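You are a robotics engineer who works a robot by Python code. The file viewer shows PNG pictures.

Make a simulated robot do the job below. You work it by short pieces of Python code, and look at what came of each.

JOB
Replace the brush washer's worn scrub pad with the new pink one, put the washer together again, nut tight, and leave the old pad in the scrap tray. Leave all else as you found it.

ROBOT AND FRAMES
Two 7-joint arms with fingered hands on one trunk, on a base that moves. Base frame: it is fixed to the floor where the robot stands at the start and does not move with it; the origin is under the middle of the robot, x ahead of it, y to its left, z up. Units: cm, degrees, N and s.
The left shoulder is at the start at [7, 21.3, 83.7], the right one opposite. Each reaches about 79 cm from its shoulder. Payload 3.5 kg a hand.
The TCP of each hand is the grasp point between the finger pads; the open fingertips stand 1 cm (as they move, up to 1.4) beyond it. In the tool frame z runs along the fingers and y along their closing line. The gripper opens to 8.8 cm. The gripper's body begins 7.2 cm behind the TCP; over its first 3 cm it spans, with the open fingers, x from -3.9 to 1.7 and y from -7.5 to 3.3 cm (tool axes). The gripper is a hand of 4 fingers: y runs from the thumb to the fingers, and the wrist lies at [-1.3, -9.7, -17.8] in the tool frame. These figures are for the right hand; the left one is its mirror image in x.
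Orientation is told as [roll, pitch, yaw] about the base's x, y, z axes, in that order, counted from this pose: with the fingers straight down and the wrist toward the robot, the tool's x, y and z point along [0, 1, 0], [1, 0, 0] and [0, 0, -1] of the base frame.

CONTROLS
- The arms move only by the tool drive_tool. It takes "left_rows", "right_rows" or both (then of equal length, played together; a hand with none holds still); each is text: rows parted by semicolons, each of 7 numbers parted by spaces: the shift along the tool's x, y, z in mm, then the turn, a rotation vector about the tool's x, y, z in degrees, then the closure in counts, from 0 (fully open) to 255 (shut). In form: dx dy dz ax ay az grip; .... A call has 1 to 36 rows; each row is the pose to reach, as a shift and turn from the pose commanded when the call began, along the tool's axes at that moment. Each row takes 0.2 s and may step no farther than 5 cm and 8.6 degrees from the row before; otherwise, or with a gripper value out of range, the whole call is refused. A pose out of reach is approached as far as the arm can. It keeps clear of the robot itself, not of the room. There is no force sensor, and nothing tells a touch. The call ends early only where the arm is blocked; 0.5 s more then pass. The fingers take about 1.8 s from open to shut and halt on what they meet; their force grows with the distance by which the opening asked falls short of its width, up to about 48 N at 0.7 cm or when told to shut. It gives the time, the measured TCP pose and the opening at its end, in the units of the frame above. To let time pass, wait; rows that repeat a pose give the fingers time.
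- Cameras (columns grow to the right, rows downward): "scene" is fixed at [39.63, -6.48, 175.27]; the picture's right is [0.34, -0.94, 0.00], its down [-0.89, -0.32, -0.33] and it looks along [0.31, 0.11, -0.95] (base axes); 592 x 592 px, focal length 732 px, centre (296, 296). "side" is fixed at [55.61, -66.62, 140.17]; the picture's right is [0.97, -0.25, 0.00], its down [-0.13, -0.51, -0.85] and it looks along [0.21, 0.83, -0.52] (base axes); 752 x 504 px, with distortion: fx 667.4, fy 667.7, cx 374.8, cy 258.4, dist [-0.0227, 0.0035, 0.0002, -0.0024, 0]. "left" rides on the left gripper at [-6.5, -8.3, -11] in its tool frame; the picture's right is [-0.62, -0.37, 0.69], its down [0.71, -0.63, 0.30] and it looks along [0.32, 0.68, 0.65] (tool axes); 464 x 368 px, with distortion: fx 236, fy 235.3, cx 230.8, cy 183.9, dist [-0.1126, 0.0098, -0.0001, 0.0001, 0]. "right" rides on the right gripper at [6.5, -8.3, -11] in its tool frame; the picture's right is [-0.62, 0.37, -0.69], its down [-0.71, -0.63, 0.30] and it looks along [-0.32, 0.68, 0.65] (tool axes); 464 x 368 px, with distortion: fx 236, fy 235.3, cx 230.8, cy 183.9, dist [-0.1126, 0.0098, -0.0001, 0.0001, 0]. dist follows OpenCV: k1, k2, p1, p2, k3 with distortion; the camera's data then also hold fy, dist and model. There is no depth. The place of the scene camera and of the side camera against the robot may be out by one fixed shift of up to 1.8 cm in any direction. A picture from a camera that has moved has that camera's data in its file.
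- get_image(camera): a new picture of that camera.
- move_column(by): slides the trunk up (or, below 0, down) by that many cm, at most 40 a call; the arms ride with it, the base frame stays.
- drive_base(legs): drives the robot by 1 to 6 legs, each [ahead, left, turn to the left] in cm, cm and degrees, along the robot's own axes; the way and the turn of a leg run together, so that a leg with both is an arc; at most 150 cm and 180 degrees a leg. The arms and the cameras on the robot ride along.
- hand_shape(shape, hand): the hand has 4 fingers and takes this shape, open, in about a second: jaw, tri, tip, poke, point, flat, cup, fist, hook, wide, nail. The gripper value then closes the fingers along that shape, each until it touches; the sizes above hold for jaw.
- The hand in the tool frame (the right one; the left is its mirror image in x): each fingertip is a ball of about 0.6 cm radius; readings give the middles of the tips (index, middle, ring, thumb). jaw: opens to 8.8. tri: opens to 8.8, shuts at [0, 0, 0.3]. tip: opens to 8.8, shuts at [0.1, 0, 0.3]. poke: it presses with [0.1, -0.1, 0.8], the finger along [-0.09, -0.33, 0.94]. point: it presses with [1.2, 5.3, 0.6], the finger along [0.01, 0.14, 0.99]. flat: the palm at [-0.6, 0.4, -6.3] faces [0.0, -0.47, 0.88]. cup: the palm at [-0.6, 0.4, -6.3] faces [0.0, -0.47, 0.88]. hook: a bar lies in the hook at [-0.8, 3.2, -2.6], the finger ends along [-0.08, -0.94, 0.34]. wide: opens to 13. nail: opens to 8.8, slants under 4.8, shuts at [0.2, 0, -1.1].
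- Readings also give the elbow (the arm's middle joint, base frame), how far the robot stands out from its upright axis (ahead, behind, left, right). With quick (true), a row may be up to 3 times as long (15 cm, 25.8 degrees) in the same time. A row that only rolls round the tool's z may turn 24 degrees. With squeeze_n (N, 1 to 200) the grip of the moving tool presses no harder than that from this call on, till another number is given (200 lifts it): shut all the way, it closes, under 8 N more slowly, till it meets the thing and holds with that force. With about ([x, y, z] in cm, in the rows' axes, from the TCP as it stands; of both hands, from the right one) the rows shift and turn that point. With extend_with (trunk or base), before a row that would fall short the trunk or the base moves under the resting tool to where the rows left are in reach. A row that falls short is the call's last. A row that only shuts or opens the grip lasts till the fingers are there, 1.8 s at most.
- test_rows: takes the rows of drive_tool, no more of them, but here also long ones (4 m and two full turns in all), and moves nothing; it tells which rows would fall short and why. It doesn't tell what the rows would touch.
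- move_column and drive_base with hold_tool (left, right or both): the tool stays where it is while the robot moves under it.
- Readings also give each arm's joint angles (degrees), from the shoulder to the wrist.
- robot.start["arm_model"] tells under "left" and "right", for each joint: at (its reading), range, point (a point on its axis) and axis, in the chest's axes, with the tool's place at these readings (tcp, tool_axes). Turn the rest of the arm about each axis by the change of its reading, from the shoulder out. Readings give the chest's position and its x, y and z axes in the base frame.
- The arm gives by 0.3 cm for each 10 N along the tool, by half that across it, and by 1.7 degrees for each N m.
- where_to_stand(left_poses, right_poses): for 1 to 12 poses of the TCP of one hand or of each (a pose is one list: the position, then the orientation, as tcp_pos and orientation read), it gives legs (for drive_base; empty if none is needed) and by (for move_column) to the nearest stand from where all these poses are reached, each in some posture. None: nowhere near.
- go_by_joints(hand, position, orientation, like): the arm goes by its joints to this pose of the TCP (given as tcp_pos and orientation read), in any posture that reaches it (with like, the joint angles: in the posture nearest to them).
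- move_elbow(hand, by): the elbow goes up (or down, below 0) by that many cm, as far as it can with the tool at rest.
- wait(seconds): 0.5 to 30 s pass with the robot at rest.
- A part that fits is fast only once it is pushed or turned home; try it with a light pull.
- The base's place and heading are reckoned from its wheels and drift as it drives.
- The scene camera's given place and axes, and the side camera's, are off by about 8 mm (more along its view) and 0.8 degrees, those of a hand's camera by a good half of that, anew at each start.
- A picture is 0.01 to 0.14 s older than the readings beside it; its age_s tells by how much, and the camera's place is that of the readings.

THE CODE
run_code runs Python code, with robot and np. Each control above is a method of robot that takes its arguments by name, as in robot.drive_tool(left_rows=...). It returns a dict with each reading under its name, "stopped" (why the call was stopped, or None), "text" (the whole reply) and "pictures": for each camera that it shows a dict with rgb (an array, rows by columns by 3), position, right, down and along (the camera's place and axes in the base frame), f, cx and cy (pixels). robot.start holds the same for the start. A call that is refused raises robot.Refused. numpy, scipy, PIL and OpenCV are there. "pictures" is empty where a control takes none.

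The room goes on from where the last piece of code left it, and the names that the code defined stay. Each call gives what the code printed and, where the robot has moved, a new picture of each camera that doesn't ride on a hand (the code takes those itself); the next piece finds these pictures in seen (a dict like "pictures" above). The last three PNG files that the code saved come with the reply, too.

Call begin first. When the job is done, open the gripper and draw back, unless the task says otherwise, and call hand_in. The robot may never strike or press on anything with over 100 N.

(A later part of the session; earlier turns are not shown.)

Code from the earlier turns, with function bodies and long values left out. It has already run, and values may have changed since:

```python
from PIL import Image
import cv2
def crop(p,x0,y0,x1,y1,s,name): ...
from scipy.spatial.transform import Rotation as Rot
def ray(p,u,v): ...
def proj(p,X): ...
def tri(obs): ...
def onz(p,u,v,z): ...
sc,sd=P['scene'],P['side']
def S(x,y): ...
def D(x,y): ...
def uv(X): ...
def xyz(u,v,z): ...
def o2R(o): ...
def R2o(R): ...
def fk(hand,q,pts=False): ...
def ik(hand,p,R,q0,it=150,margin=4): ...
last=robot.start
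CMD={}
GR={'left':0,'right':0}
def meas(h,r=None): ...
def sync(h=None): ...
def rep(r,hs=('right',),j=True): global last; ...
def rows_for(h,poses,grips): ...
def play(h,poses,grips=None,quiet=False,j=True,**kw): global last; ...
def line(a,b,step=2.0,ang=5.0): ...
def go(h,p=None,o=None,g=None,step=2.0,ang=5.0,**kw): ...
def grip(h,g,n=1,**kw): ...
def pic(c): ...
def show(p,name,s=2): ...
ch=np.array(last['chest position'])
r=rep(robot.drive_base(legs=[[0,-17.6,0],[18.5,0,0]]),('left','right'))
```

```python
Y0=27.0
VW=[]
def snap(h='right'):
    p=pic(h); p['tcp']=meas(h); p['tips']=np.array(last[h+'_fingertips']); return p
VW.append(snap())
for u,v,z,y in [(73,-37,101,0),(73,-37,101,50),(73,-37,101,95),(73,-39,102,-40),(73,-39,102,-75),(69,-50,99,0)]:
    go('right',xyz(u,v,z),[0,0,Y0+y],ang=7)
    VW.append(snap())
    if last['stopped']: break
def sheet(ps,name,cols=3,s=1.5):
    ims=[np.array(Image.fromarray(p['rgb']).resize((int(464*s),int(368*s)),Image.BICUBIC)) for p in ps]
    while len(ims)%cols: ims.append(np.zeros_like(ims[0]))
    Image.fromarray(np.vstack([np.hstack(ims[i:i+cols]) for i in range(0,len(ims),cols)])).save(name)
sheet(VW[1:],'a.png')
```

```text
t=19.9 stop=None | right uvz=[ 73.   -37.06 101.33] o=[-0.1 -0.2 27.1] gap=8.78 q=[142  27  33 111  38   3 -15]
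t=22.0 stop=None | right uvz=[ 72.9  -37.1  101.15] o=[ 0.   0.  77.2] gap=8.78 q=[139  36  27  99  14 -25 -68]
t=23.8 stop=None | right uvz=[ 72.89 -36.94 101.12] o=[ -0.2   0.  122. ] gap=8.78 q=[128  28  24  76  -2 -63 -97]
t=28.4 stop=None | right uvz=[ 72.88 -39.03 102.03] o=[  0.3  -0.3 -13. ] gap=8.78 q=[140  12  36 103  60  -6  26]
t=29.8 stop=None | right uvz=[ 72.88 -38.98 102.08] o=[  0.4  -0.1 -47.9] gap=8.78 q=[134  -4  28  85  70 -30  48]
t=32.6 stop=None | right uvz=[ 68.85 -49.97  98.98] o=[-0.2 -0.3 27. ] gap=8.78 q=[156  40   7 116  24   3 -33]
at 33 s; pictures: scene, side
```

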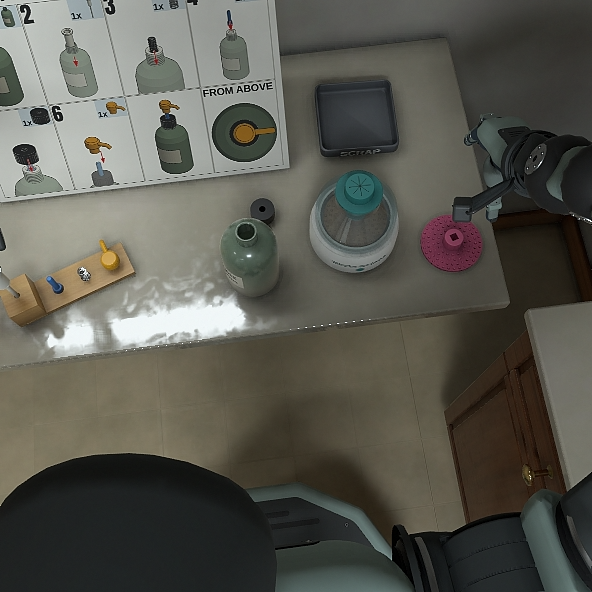

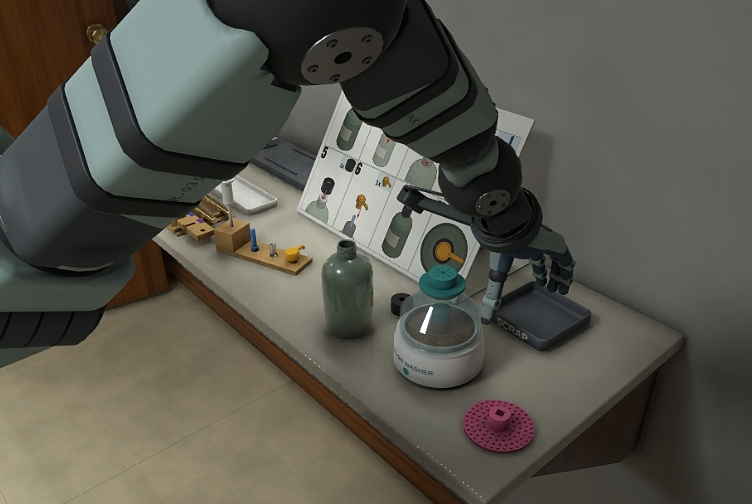

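View /workdir/runs/start0/a.png

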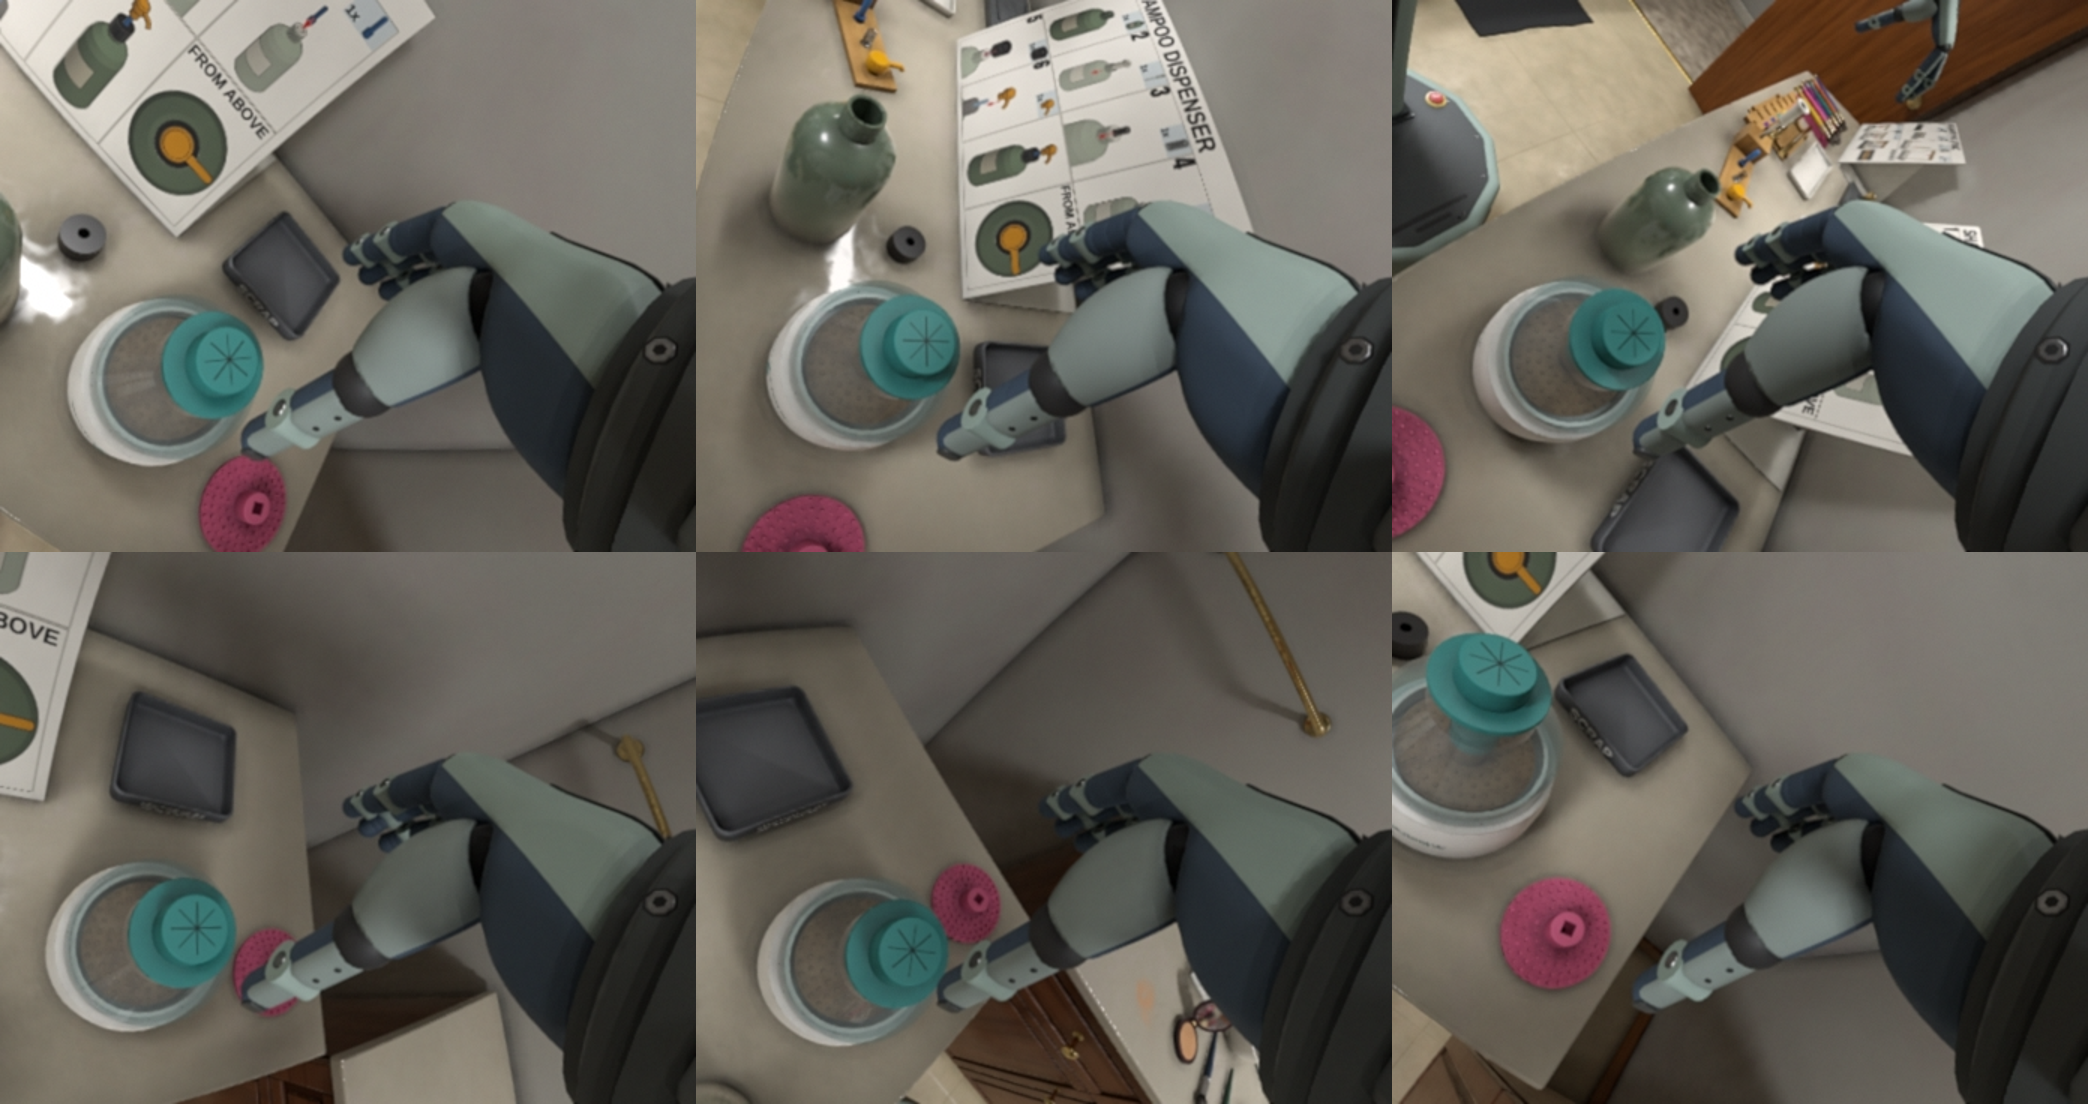

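```python
from scipy.optimize import least_squares
def f15(x,y): return ((x%696+.5)/1.5-.5,(y%552+.5)/1.5-.5)
def f2(x,y): return ((x+.5)/2-.5,(y+.5)/2-.5)
def dark(p,u,v,r=3.0):
    g=p['rgb'].astype(float).sum(2); 
    for _ in range(4):
        ys,xs=np.mgrid[int(v)-6:int(v)+8,int(u)-6:int(u)+8]
        ys=ys.clip(0,g.shape[0]-1);xs=xs.clip(0,g.shape[1]-1)
        m=((xs-u)**2+(ys-v)**2)<=r*r+1; G=g[ys,xs]
        w=np.clip(np.percentile(G[m],70)-G,0,None)*m
        u,v=(w*xs).sum()/w.sum(),(w*ys).sum()/w.sum()
    return u,v
OB=[]
raw={0:dict(star=f2(243,358),cap=f2(99,250),pad=f2(294,572),pc=f2(209,262)),
1:dict(star=f15(229,359),cap=f15(84,233),pad=f15(257,508),pc=f15(177,236)),
2:dict(star=f15(926,341),cap=f15(910,241),pc=f15(963,298)),
3:dict(star=f15(1634,333),cap=f15(1677,311)),
4:dict(star=f15(197,927),pc=f15(44,800),br=f15(296,712)),
5:dict(star=f15(912,950),pad=f15(978,899),br=f15(853,627)),
6:dict(star=f15(1500,663),cap=f15(1406,627),pad=f15(1568,929),br=f15(1750,769))}
for i,d in raw.items():
    for n,(u,v) in d.items():
        if n in('star','cap','pad'): u,v=dark(VW[i],u,v,{'star':2.5,'cap':4,'pad':6}[n])
        OB.append(('right',VW[i],n,u,v,1.0 if n in('star','cap','pad') else .4))
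OB+=[('scene',sc,'star',*S(279,503)[1:],1.5),('scene',sc,'pad',*S(657,708)[1:],1.5),('scene',sc,'cap',*dark(sc,262,208),1.5),('scene',sc,'pc',288.5,168,.7),('scene',sc,'br',446,38,.5),
('side',sd,'star',*D(332,130)[1:],1.5),('side',sd,'pad',*D(560,691)[1:],1.5),('side',sd,'cap',*D(168,237)[1:],1.5),('side',sd,'br',685,336,.5)]
def corr(p,c):
    q=dict(p); B=np.array([p['right'],p['down'],p['along']],float).T
    B2=B@Rot.from_rotvec(np.radians(c[3:6])).as_matrix()
    q['position']=np.array(p['position'])+B@c[:3]; q['right'],q['down'],q['along']=B2.T; return q
LM={'star':[81.79,.41,94.57],'pad':[85,-13.3,82.45],'cap':[80.44,13.27,81.94],'pc':list(xyz(84.7,-29.4,80)),'br':[119,-3,79.6]}
cams=['right','scene','side']
def ba(OB,LM,verbose=True):
    names=list(LM)
    def un(x): return {c:x[6*i:6*i+6] for i,c in enumerate(cams)},{n:x[6*len(cams)+3*i:][:3] for i,n in enumerate(names)}
    def res(x):
        C,L=un(x); r=[]
        for c,p,n,u,v,w in OB: r+=list((proj(corr(p,C[c]),L[n])[0]-[u,v])*w/0.7)
        for c in cams: r+=list(C[c]/(np.array([.3,.3,.3,.5,.5,.5]) if c in('right','left') else np.array([1.2,1.2,1.4,.8,.8,.8])))
        return np.array(r)
    s=least_squares(res,np.r_[np.zeros(6*len(cams)),np.ravel([LM[n] for n in names])]); C,L=un(s.x)
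    sd_=np.sqrt(np.diag(np.linalg.inv(s.jac.T@s.jac))); Cs,Ls=un(sd_)
    if verbose:
        print('rms',np.sqrt(np.mean(s.fun[:2*len(OB)]**2))*.7, 'max',np.abs(s.fun[:2*len(OB)]).max()*.7)
        for c in C: print(c,C[c],Cs[c])
        for n in L: print(n,uv(L[n]),Ls[n])
    return C,L
CC,LL=ba(OB,LM)
```

```text
rms 0.3848357271020426 max 1.4479192136316215
right [ 0.29  0.53 -0.06  0.    0.13 -0.16] [0.21 0.12 0.2  0.2  0.19 0.16]
scene [-0.1   1.6  -0.39  0.25 -0.27  0.46] [0.51 0.51 0.53 0.3  0.3  0.25]
side [-0.88  0.3   0.17  0.09 -0.09  0.08] [0.45 0.61 0.62 0.38 0.29 0.29]
star [ 71.84 -36.38  94.53] [0.03 0.03 0.3 ]
pad [ 68.47 -49.92  82.42] [0.08 0.07 0.35]
cap [ 76.61 -24.2   81.89] [0.08 0.11 0.37]
pc [ 83.44 -28.91  80.31] [0.34 0.23 0.79]
br [103.11 -56.42  79.8 ] [0.38 0.19 0.51]
at 33 s; pictures: none, as the robot has not moved
```

```python
def RZ(a): return Rot.from_euler('z',a,degrees=True).as_matrix()
def ori(yaw=0,pitch=0,roll=0): return o2R([roll,pitch,Y0+yaw])
for u,v,z,o in [(66,-49,99,ori(15,-30,0)),(66,-50,92,ori(25,-40,0)),(67,-50,91,ori(50,-20,-20)),(66,-50,100,ori(0,0,0)),(72,-40,102,ori(0,25,0))]:
    go('right',xyz(u,v,z),o,ang=7)
    VW.append(snap())
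    if last['stopped']: break
print(len(VW))
sheet(VW[7:],'c.png')
```

```text
t=34.6 stop=None | right uvz=[ 65.88 -49.1   99.05] o=[ -0.1 -29.8  42.1] gap=8.78 q=[170  59 -27 132 -22  20 -80]
t=36.0 stop=None | right uvz=[ 65.69 -50.05  92.08] o=[ -0.3 -40.2  52.4] gap=8.78 q=[ 143   74  -18  117  -44    2 -100]
t=37.4 stop=None | right uvz=[ 66.99 -50.11  91.09] o=[-20.1 -20.   77. ] gap=8.78 q=[ 143   55  -17  116  -33    1 -106]
t=39.6 stop=None | right uvz=[ 65.92 -50.03  99.97] o=[ 0.2  0.  26.9] gap=8.78 q=[162  25 -10 123   5   2 -27]
t=41.3 stop=None | right uvz=[ 71.79 -39.94 102.15] o=[ 0.  24.8 26.9] gap=8.78 q=[144   7   7  91  13 -40 -10]
12
at 41 s; pictures: scene, side
```

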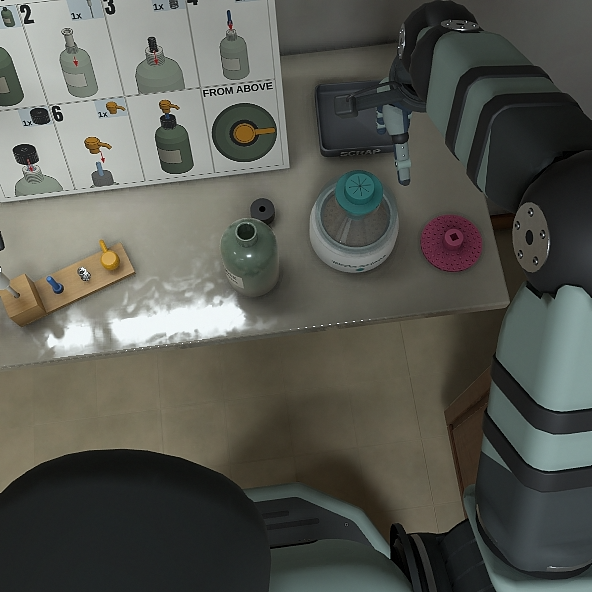

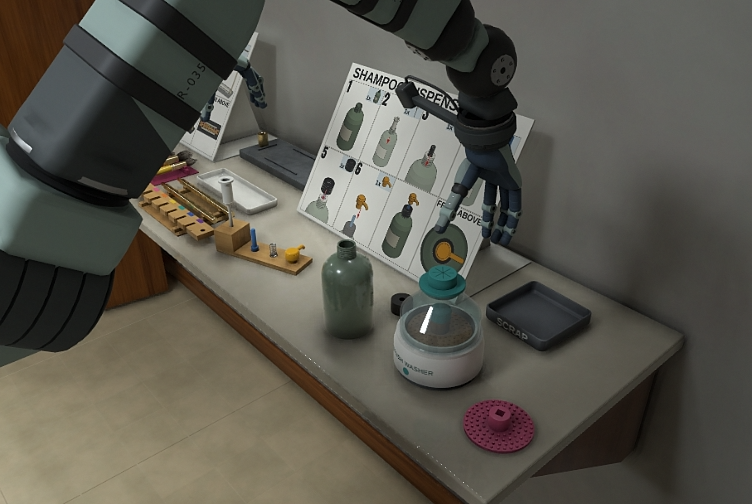

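View /workdir/runs/start0/c.png

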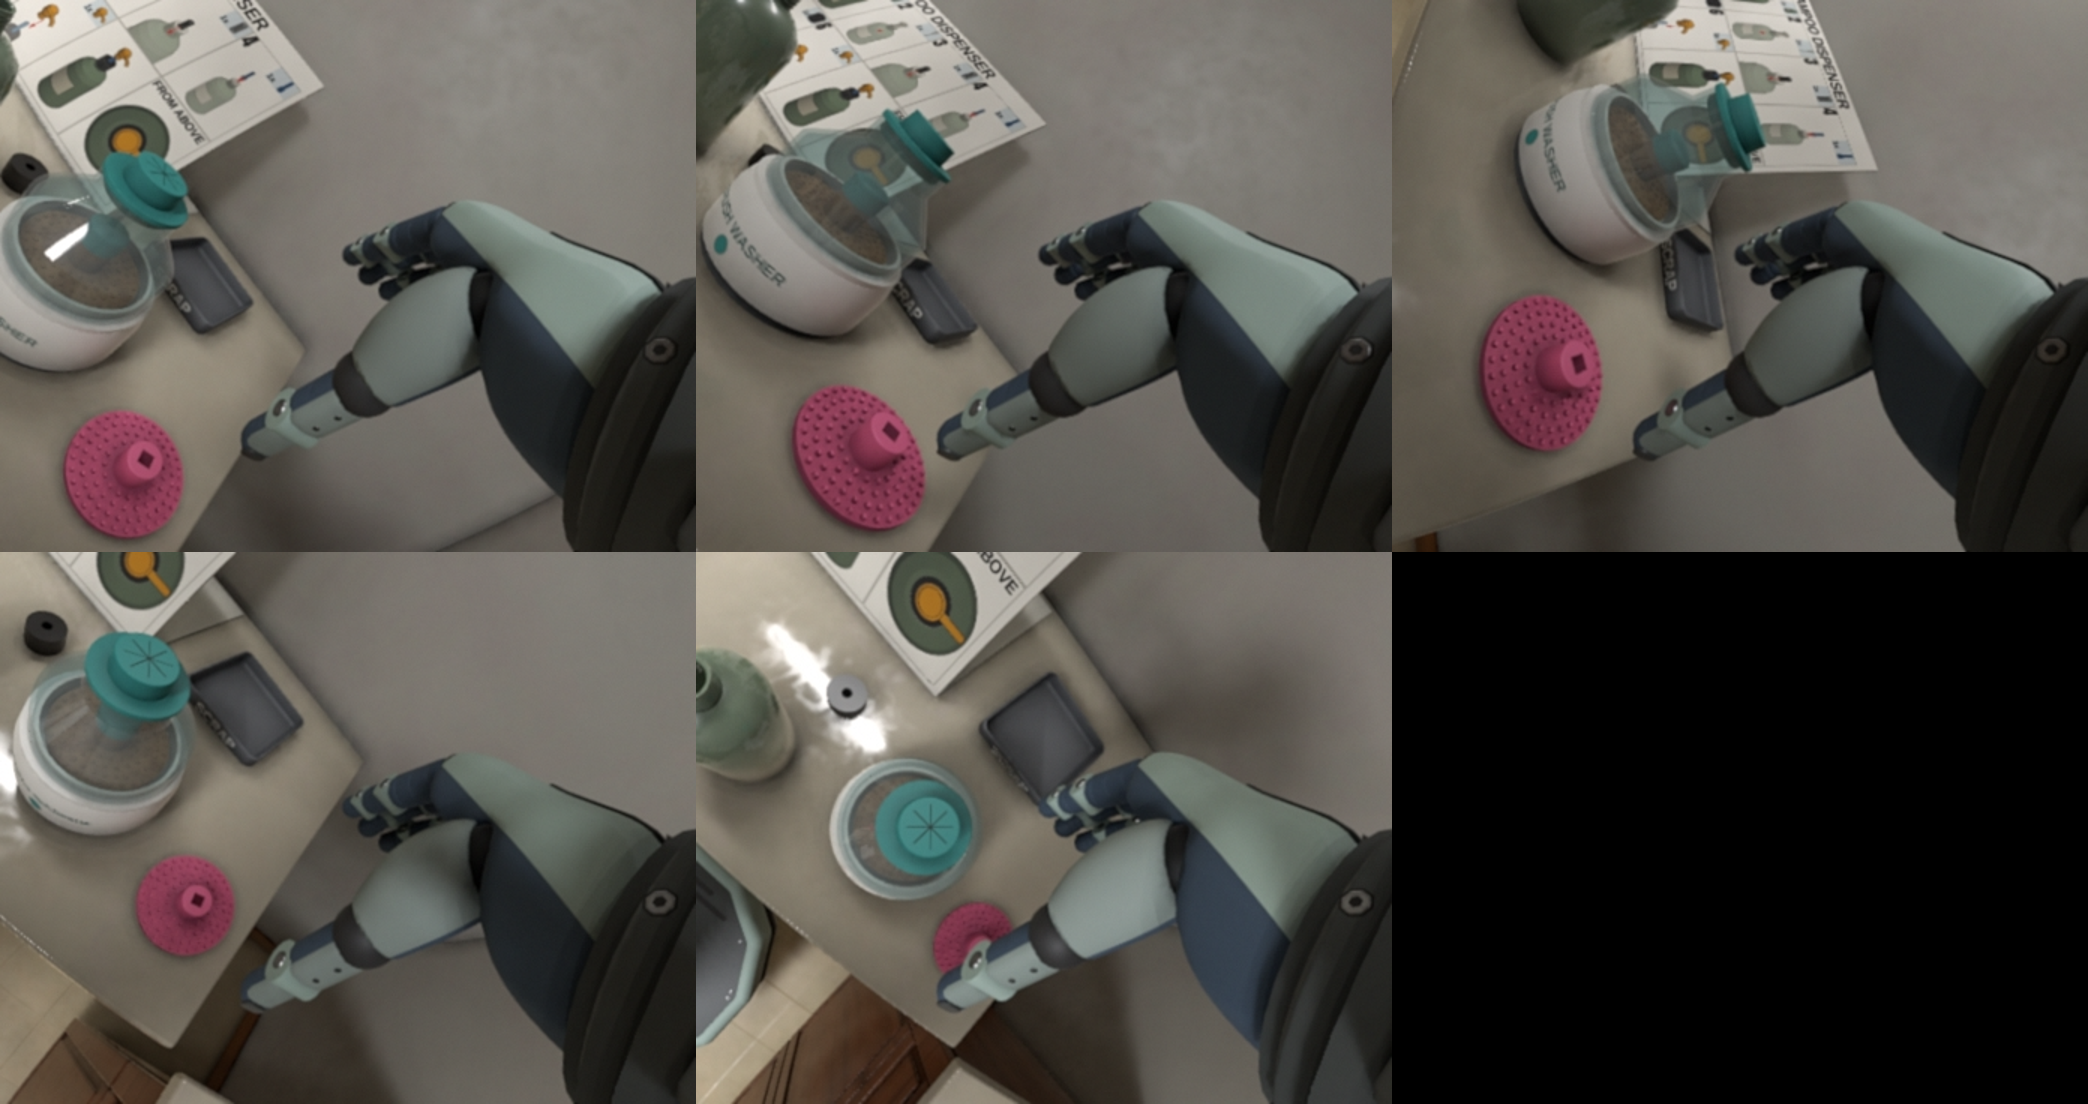

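```python
raw={7:dict(star=f15(164,175),cap=f15(27,167),pad=f15(146,459),pt=f15(324,87),br=f15(304,352)),
8:dict(pad=f15(891,432),pt=f15(1046,125)),
9:dict(pad=f15(1579,363),pt=f15(1877,170)),
10:dict(star=f15(149,658),cap=f15(47,625),pad=f15(197,900),br=f15(363,763)),
11:dict(star=f15(930,827),cap=f15(847,693),pc=f15(937,695))}
for i,d in raw.items():
    for n,(u,v) in d.items():
        if n in('star','cap','pad'): u,v=dark(VW[i],u,v,{'star':2.5,'cap':4,'pad':8}[n])
        OB.append(('right',VW[i],n,u,v,1.0 if n in('star','cap','pad') else .4))
OB.append(('side',sd,'pt',534.5,118,.7))
LL['pt']=xyz(96,-30,106)
CC,LL=ba(OB,LL)
def C_(c,p): return corr(p,CC[c])
def circ(c,r,z=None,n=72):
    a=np.linspace(0,2*np.pi,n); c=np.array(c,float).copy()
    if z is not None: c[2]=z
    return c+r*np.stack([np.cos(a),np.sin(a),0*a],1)
def ov(p,curves,ctr,half,s,pts=None):
    u,v=proj(p,ctr)[0]; x0,y0=int(u-half),int(v-half)
    im=np.array(Image.fromarray(p['rgb']).crop((x0,y0,x0+2*half,y0+2*half)).resize((int(2*half*s),int(2*half*s)),Image.BICUBIC))
    cols=[(255,255,0),(255,0,0),(0,255,0),(0,128,255),(255,0,255),(0,255,255),(255,128,0)]
    for k,c in enumerate(curves):
        q=(proj(p,c)-[x0,y0]+.5)*s-.5
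        for a in q: cv2.circle(im,(int(round(a[0])),int(round(a[1]))),1,cols[k%7],-1)
    return im
def save(ims,name,cols=None):
    cols=cols or len(ims); H=max(i.shape[0] for i in ims); W=max(i.shape[1] for i in ims)
    ims=[np.pad(i,((0,H-i.shape[0]),(0,W-i.shape[1]),(0,0))) for i in ims]
    while len(ims)%cols: ims.append(np.zeros_like(ims[0]))
    Image.fromarray(np.vstack([np.hstack(ims[i:i+cols]) for i in range(0,len(ims),cols)])).save(name)
W=LL['star'].copy(); zt=W[2]
cv=[circ(W,1.75,zt),circ(W,1.75,zt-1.6),circ(W,2.85,zt-1.6),circ(W,1.25,zt-5.2),circ(W,5.3,zt-8.3),circ(W,5.9,80.3)]
save([ov(C_('side',sd),cv,W-[0,0,7],80,5),ov(C_('right',VW[8]),cv,W-[0,0,7],100,4)],'a.png')
```

```text
rms 0.4163659839051289 max 1.411917572273211
right [ 0.57  0.46 -0.28  0.08 -0.   -0.14] [0.08 0.08 0.08 0.17 0.15 0.13]
scene [ 0.01  1.45 -0.77  0.2  -0.34  0.49] [0.48 0.49 0.43 0.28 0.28 0.22]
side [-0.89 -0.04 -0.34  0.07 -0.09  0.25] [0.42 0.52 0.39 0.32 0.27 0.23]
star [ 71.84 -36.4   94.86] [0.03 0.03 0.08]
pad [ 68.47 -49.94  82.63] [0.06 0.05 0.07]
cap [ 76.58 -24.19  82.21] [0.06 0.09 0.14]
pc [ 83.55 -28.88  80.43] [0.31 0.22 0.67]
br [103.31 -56.51  79.85] [0.31 0.17 0.3 ]
pt [ 98.74 -28.84 106.79] [0.33 0.48 0.2 ]
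at 41 s; pictures: a.png
```

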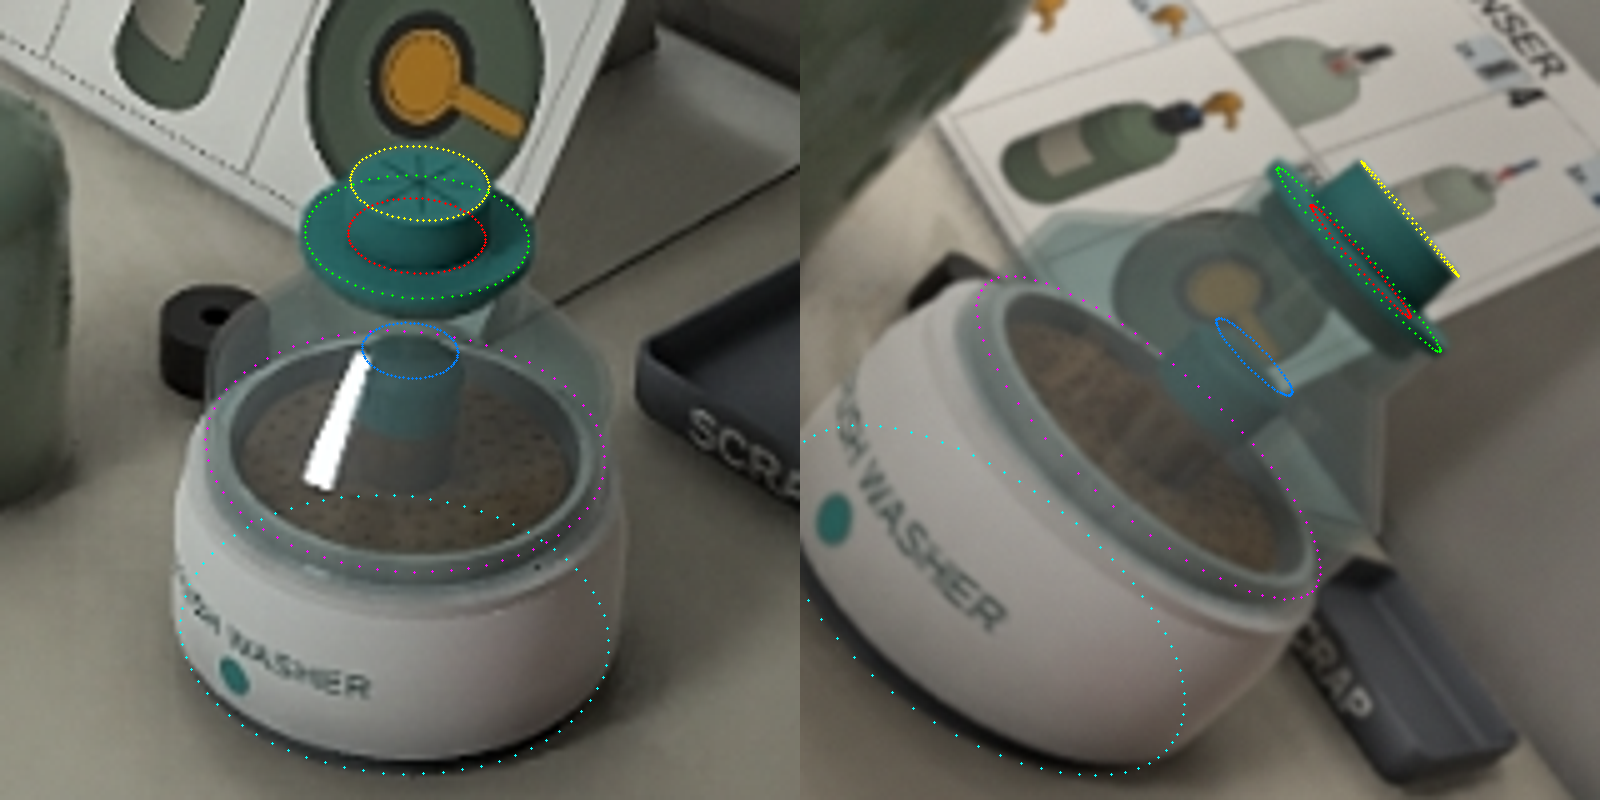

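```python
go('right',xyz(71.84,-36.4,103),ori(0),ang=7)
for shp in ['jaw','tip','nail','tri']:
    r=robot.hand_shape(shape=shp,hand='right'); last=r; GR['right']=0
    print(shp,0,r['right_finger_gap'],r['right_fingertips'])
    for g in [80,130,160,185,220]:
        r=grip('right',g,quiet=True); print(shp,g,r['right_finger_gap'],r['right_fingertips'])
    grip('right',0,quiet=True)
r=grip('right',150)
p=snap()
def tipsw(h='right',r=None):
    r=r or last; t,R=meas(h,r); return t+np.array(r[h+'_fingertips'])@R.T
def ballc(p,c,r=.6):
    d=c-p['position']; d/=np.linalg.norm(d); a=np.cross(d,[0,0,1]); a/=np.linalg.norm(a); b=np.cross(d,a); t=np.linspace(0,2*np.pi,24)
    return c+r*(np.outer(np.cos(t),a)+np.outer(np.sin(t),b))
ims=[]
for c,half,s in [('right',70,5),('side',45,7.8),('scene',45,7.8)]:
    q=C_(c,pic(c)); ims.append(ov(q,[ballc(q,t) for t in tipsw()],meas('right')[0],half,s))
save(ims,'a.png')
```

```text
t=43.1 stop=None | right uvz=[ 71.59 -36.28 103.28] o=[-0.1 -0.3 26.9] gap=8.78 q=[155   8  12 114  14  -3  -3]
jaw 0 8.78 [[0.49, 4.88, 0.17], [-0.93, 5.02, 0.2], [-2.29, 4.99, 0.01], [0.02, -5.01, 0.06]]
jaw 80 5.81 [[0.52, 3.49, 0.35], [-0.9, 3.57, 0.32], [-2.3, 3.57, 0.01], [0.01, -3.42, 0.3]]
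jaw 130 4.21 [[0.49, 2.68, 0.24], [-0.89, 2.64, 0.33], [-2.29, 2.74, -0.03], [0.09, -2.86, 0.32]]
jaw 160 3.22 [[0.5, 2.14, 0.4], [-0.88, 2.28, 0.28], [-2.31, 2.29, 0.03], [0.02, -2.21, 0.25]]
jaw 185 2.41 [[0.51, 1.71, 0.16], [-0.9, 1.82, 0.38], [-2.28, 1.83, 0.0], [0.04, -1.61, 0.17]]
jaw 220 0.95 [[0.55, 1.14, 0.27], [-0.9, 1.19, 0.28], [-2.31, 1.32, 0.01], [0.03, -1.14, 0.2]]
tip 0 7.96 [[0.04, 4.62, 0.33], [-0.7, -0.29, -3.8], [-2.16, -0.53, -4.34], [-0.03, -5.06, 0.1]]
tip 80 6.05 [[-0.01, 3.57, 0.3], [-0.71, -0.3, -3.91], [-2.13, -0.65, -4.55], [-0.02, -3.67, 0.38]]
tip 130 4.25 [[0.04, 2.68, 0.28], [-0.74, -0.25, -4.05], [-2.13, -0.65, -4.55], [-0.04, -2.83, 0.24]]
tip 160 2.95 [[-0.04, 2.12, 0.28], [-0.64, -0.29, -4.02], [-2.16, -0.55, -4.74], [-0.1, -2.06, 0.31]]
tip 185 2.57 [[0.03, 1.73, 0.37], [-0.74, -0.22, -3.89], [-2.15, -0.54, -4.65], [-0.02, -1.85, 0.19]]
tip 220 1.0 [[0.07, 1.13, 0.35], [-0.74, -0.22, -3.89], [-2.15, -0.54, -4.65], [-0.06, -1.24, 0.2]]
nail 0 8.29 [[0.0, 4.94, 0.23], [-0.74, -0.22, -3.89], [-2.15, -0.54, -4.65], [-0.01, -4.98, 0.13]]
nail 80 3.42 [[0.09, 2.45, -0.19], [-0.71, -0.29, -4.19], [-2.04, -0.52, -4.72], [0.11, -2.42, -0.33]]
nail 130 4.28 [[0.04, 2.72, -1.16], [-0.68, -0.35, -3.9], [-2.05, -0.69, -4.68], [0.03, -2.8, -1.08]]
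nail 160 3.4 [[0.08, 2.32, -1.12], [-0.68, -0.35, -3.9], [-2.08, -0.69, -4.72], [0.12, -2.28, -1.14]]
nail 185 2.31 [[0.29, 1.69, -0.98], [-0.72, -0.27, -3.98], [-2.09, -0.6, -4.6], [0.16, -1.85, -1.15]]
nail 220 1.19 [[0.23, 1.18, -0.93], [-0.72, -0.29, -3.83], [-2.09, -0.6, -4.6], [0.2, -1.27, -1.24]]
tri 0 8.38 [[0.82, 5.01, 0.25], [-0.87, 4.47, 0.31], [-2.09, -0.6, -4.6], [-0.04, -5.11, 0.22]]
tri 80 6.04 [[0.65, 3.62, 0.26], [-0.74, 3.57, 0.32], [-2.14, -0.63, -4.69], [-0.01, -3.67, 0.34]]
tri 130 4.31 [[0.72, 2.72, 0.3], [-0.71, 2.72, 0.32], [-2.14, -0.63, -4.69], [0.06, -2.79, 0.19]]
tri 160 3.14 [[0.71, 2.23, 0.24], [-0.67, 2.28, 0.32], [-2.14, -0.63, -4.69], [-0.01, -2.24, 0.33]]
tri 185 2.48 [[0.8, 1.85, 0.34], [-0.67, 1.83, 0.27], [-2.13, -0.54, -4.62], [0.04, -1.88, 0.15]]
tri 220 0.96 [[0.61, 0.82, 0.19], [-0.83, 0.69, 0.28], [-2.09, -0.64, -4.77], [0.09, -0.24, -0.05]]
t=85.8 stop=None | right uvz=[ 71.6  -36.28 103.26] o=[-0.1 -0.2 26.9] gap=3.34 q=[155   8  12 114  14  -3  -3]
at 86 s; pictures: scene, side
```

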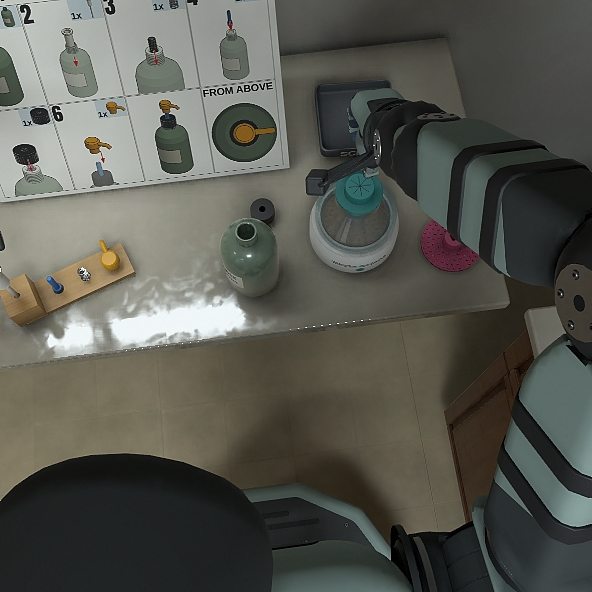

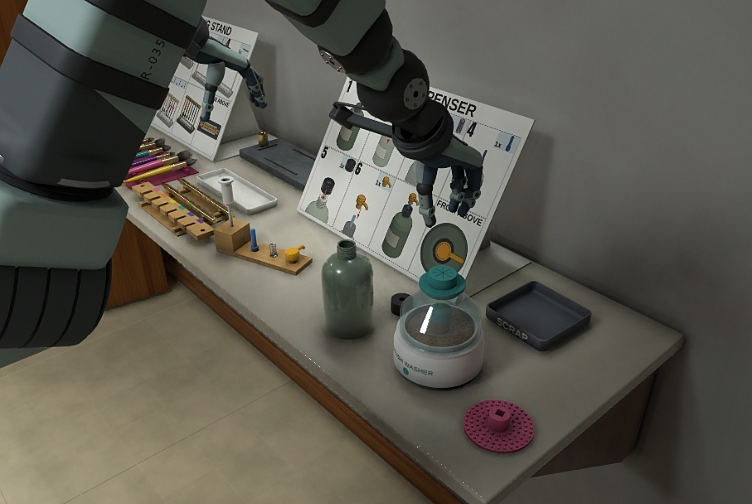

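View /workdir/runs/start0/a.png

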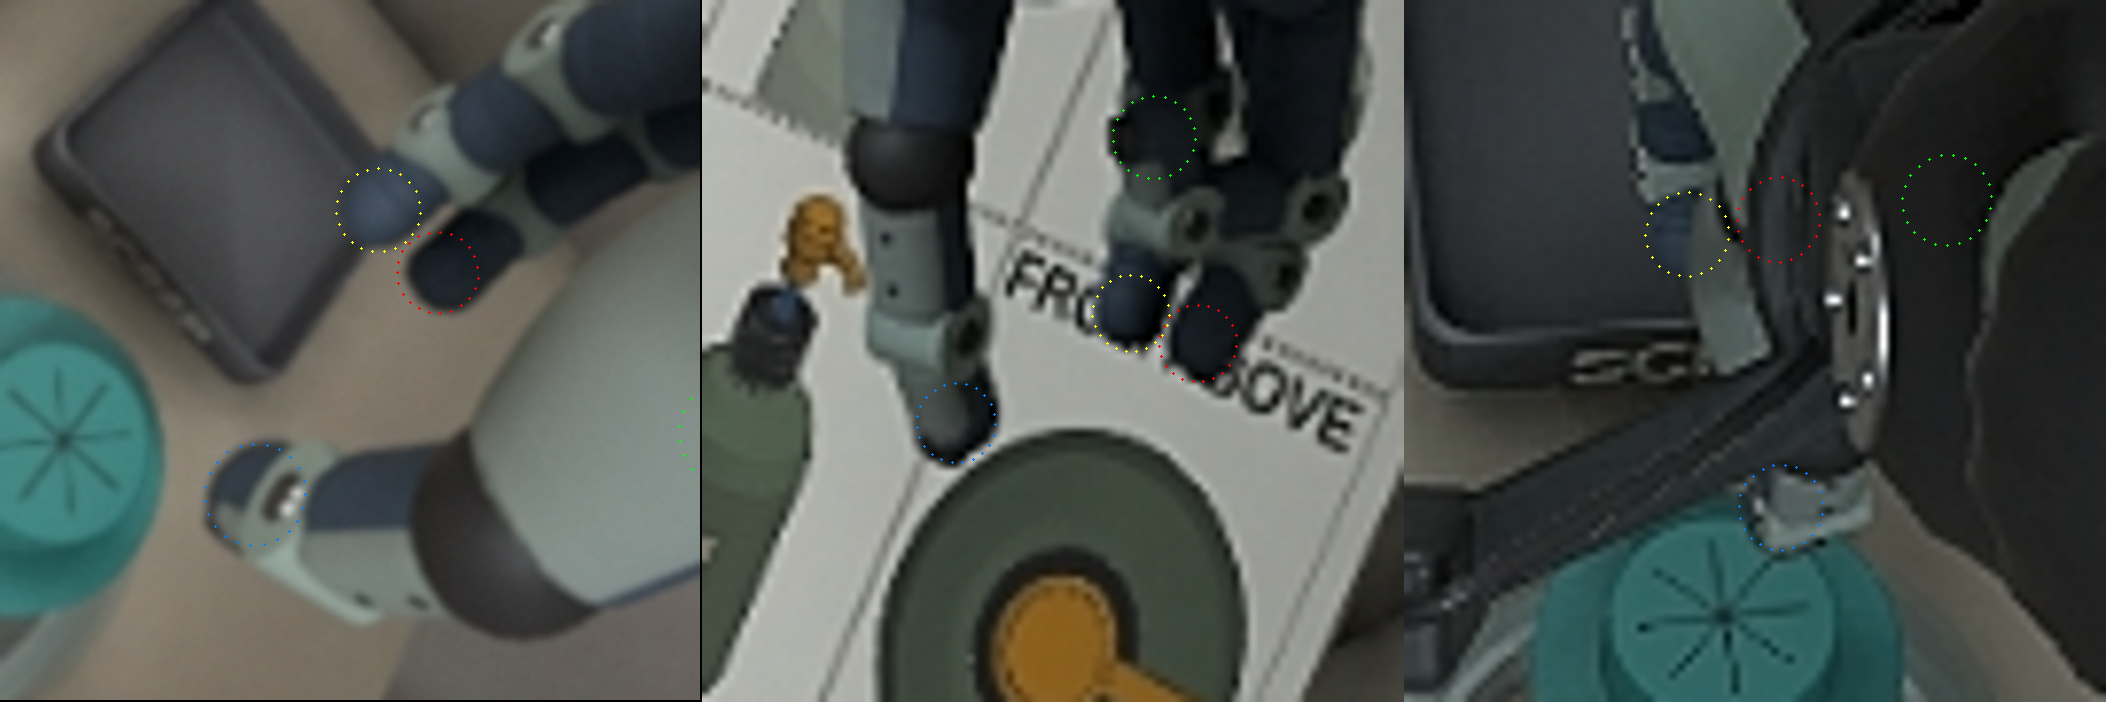

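```python
def settle(h,tol=.06,n=2,**kw):
    T=CMD[h]
    for _ in range(n):
        m=meas(h)
        if np.linalg.norm(m[0]-T[0])<tol and Rot.from_matrix(m[1].T@T[1]).magnitude()<np.radians(.3): break
        sync(h); go(h,T[0],T[1],quiet=True,**kw)
    rep(last,(h,))
def views(ctr,curves=(),name='a.png',cs=('right','side','scene'),cm=7,px=640):
    ims=[]; global VV; VV={}
    for c in cs:
        q=C_(c,pic(c)); VV[c]=q; d=(np.array(ctr)-q['position'])@q['along']; half=int(cm*q['f']/d)
        ims.append(ov(q,curves,ctr,half,px/2/half))
    save(ims,name)
grip('right',70,quiet=True)
go('right',[W[0],W[1],96.5],ori(0)); settle('right')
go('right',[W[0],W[1],94.4],step=1); settle('right')
views(W-[0,0,2])
```

```text
t=88.1 stop=None | right uvz=[ 71.7  -36.32  96.62] o=[-0.1 -0.3 26.9] gap=6.47 q=[145   8  11 115  13   7  -2]
t=89.1 stop=None | right uvz=[ 71.76 -36.46  96.4 ] o=[ 0.3 -0.2 27.4] gap=6.47 q=[145   8  10 115  12   8  -3]
t=90.0 stop=None | right uvz=[ 71.64 -36.52  94.33] o=[ 0.3 -0.2 27.4] gap=6.47 q=[141   8  10 115  11  11  -4]
t=90.9 stop=None | right uvz=[ 71.94 -36.48  94.36] o=[-0.2 -0.1 27. ] gap=6.47 q=[141   7  11 114  12  10  -3]
at 91 s; pictures: scene, side, a.png
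```

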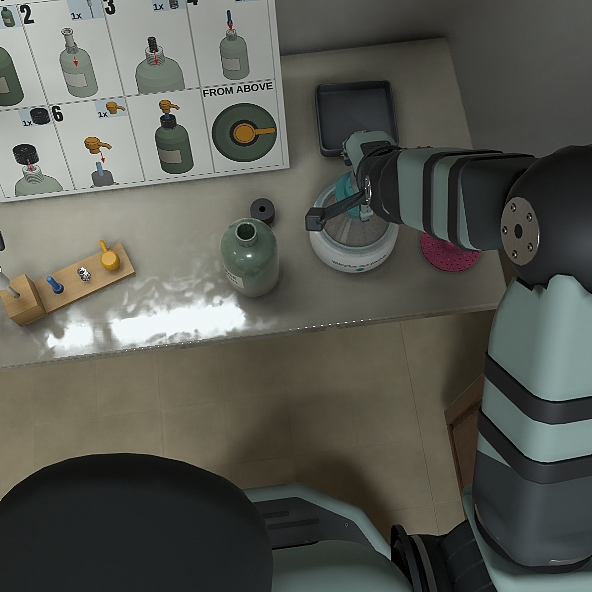

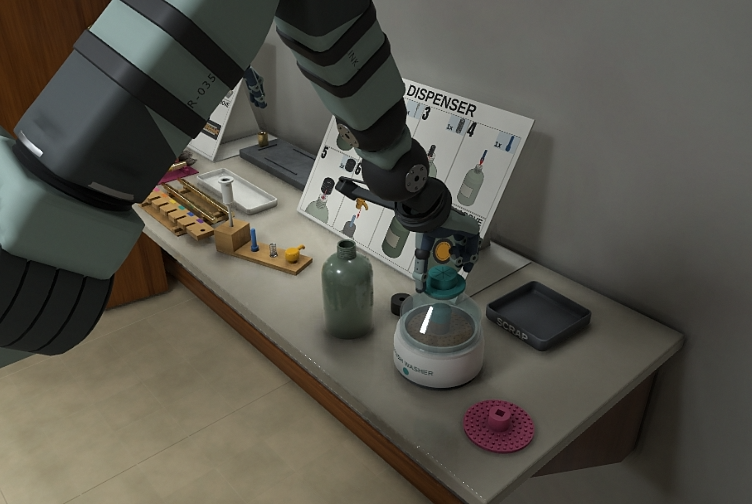

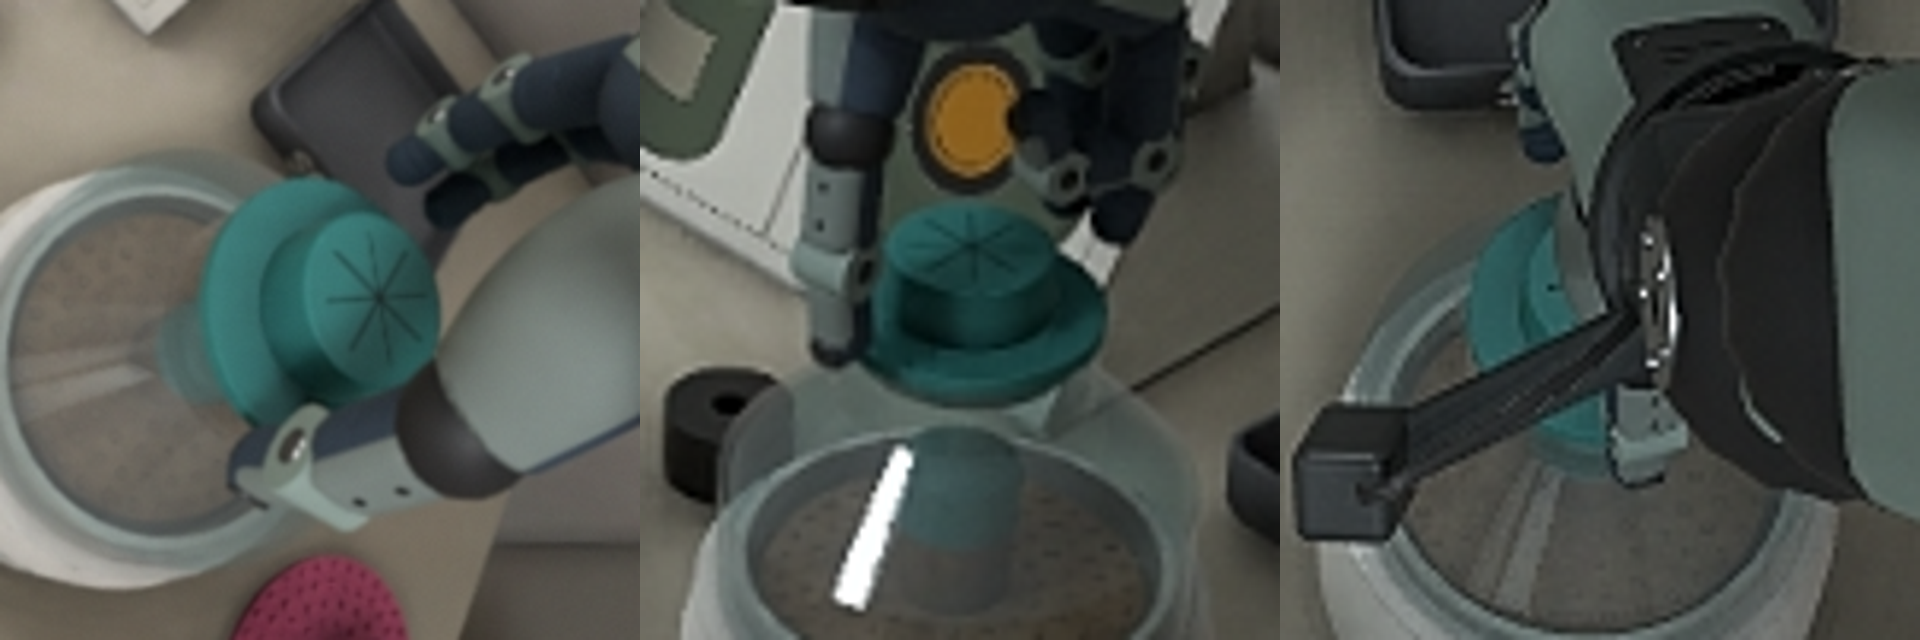

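```python
r=grip('right',255,n=3,squeeze_n=12); print(r['right_fingertips'])
go('right',CMD['right'][0]+[0,0,1.2],step=.3); print(last['right_fingertips'])
views(W-[0,0,4],cm=9)
```

```text
t=93.4 stop=None | right uvz=[ 71.92 -36.48  94.33] o=[-0.2  0.  27. ] gap=2.95 q=[141   7  11 114  12  10  -3]
[[0.68, 1.91, 0.33], [-0.8, 1.9, 0.24], [-2.06, -0.62, -5.13], [0.04, -2.39, 0.17]]
t=94.5 stop=None | right uvz=[ 72.   -36.44  95.69] o=[-0.2 -0.1 27. ] gap=2.95 q=[143   7  11 114  12   8  -3]
[[0.68, 1.91, 0.33], [-0.8, 1.9, 0.24], [-2.08, -0.37, -5.49], [0.04, -2.39, 0.17]]
at 95 s; pictures: scene, side, a.png
```

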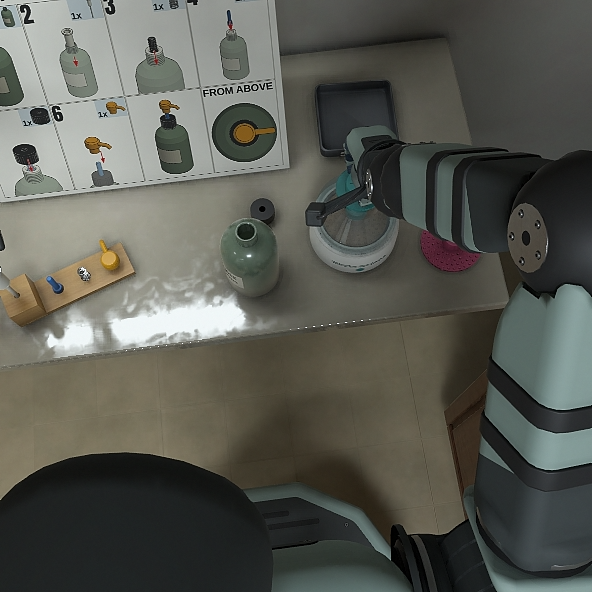

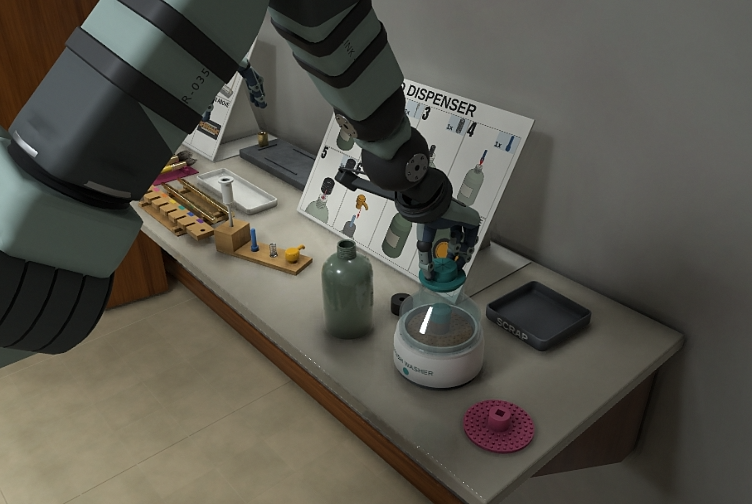

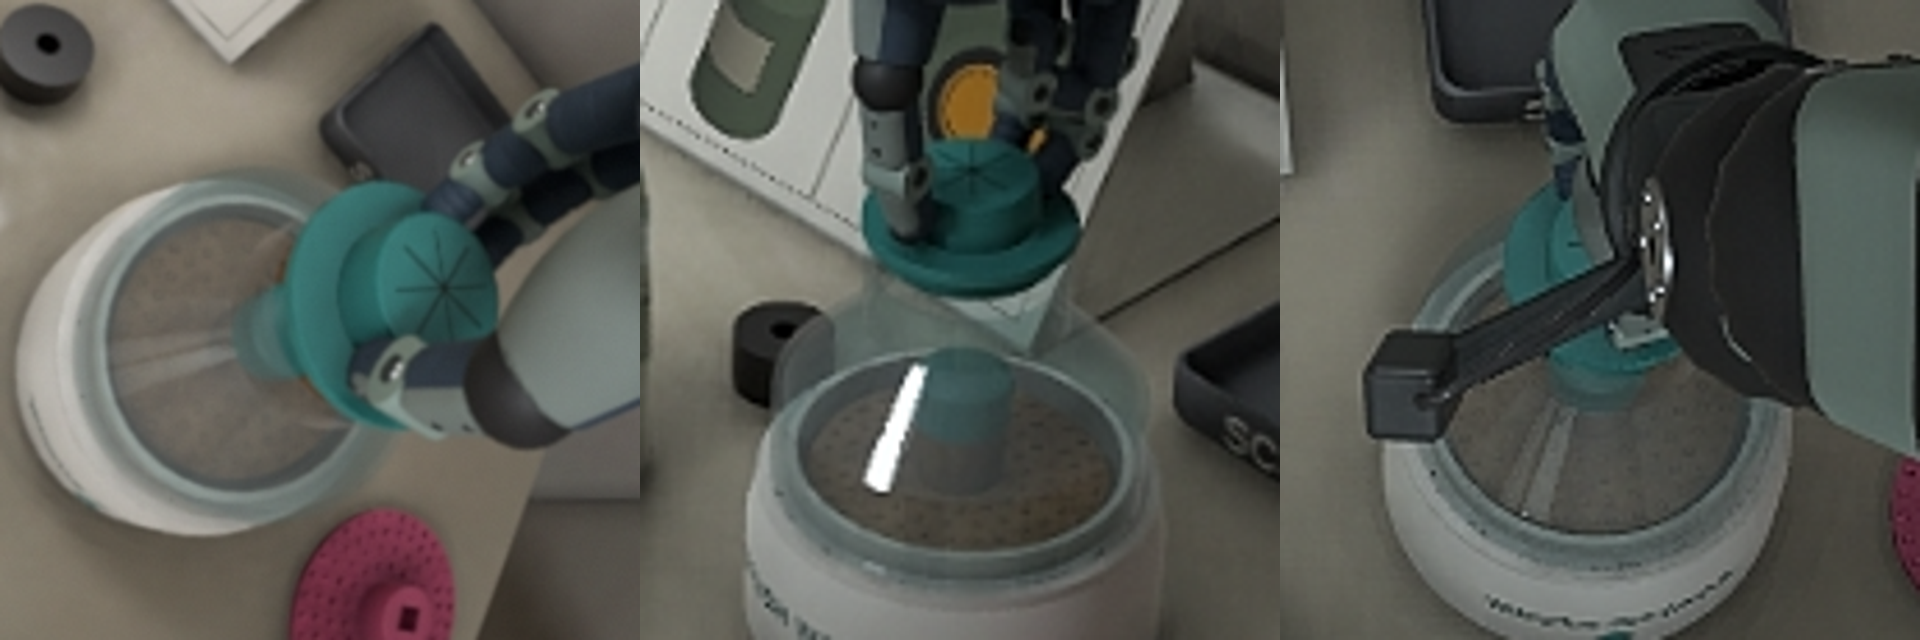

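```python
CAP_TCP=(np.array([W[0],W[1],94.35]),ori(0))
go('right',[W[0],W[1],99],step=1)
T=(xyz(86,-51.2,83),ori(0))
print(robot.test_rows(right_rows=rows_for('right',[(xyz(82,-51.2,97),ori(0)),(xyz(86,-51.2,88),ori(0)),T],[255]*3))['text'])
go('right',xyz(80,-51.2,97)); go('right',xyz(86,-51.2,86))
t=meas('right')[0]
views(t-[0,0,2],[circ(t,1.8,t[2]+.5),circ(t,3,t[2]-1.05),circ(t,2.45,t[2]-2.2),circ(t,2.45,80.1)],cm=7)
save([ov(VV['side'],[],W-[0,0,6],70,6),ov(VV['scene'],[],W-[0,0,6],70,6)],'b.png')
```

```text
t=95.8 stop=None | right uvz=[ 72.   -36.38  98.99] o=[-0.2  0.  26.9] gap=2.95 q=[148   7  11 114  13   3  -3]
every row is in reach
right fingertips at the last pose, as now bent (base frame): [[101.4, -4.9, 82.7], [102.1, -6.3, 82.7], [100.6, -8.5, 88.5], [97.9, -7.5, 82.8]]
t=98.6 stop=None | right uvz=[ 80.16 -51.2   97.11] o=[-0.2 -0.1 27. ] gap=2.97 q=[135  21  -1  87   2 -10 -22]
t=101.0 stop=None | right uvz=[ 86.1  -51.39  86.05] o=[-0.2  0.  26.8] gap=2.89 q=[108  19   4  60  -2 -12 -19]
at 101 s; pictures: scene, side, a.png, b.png
```

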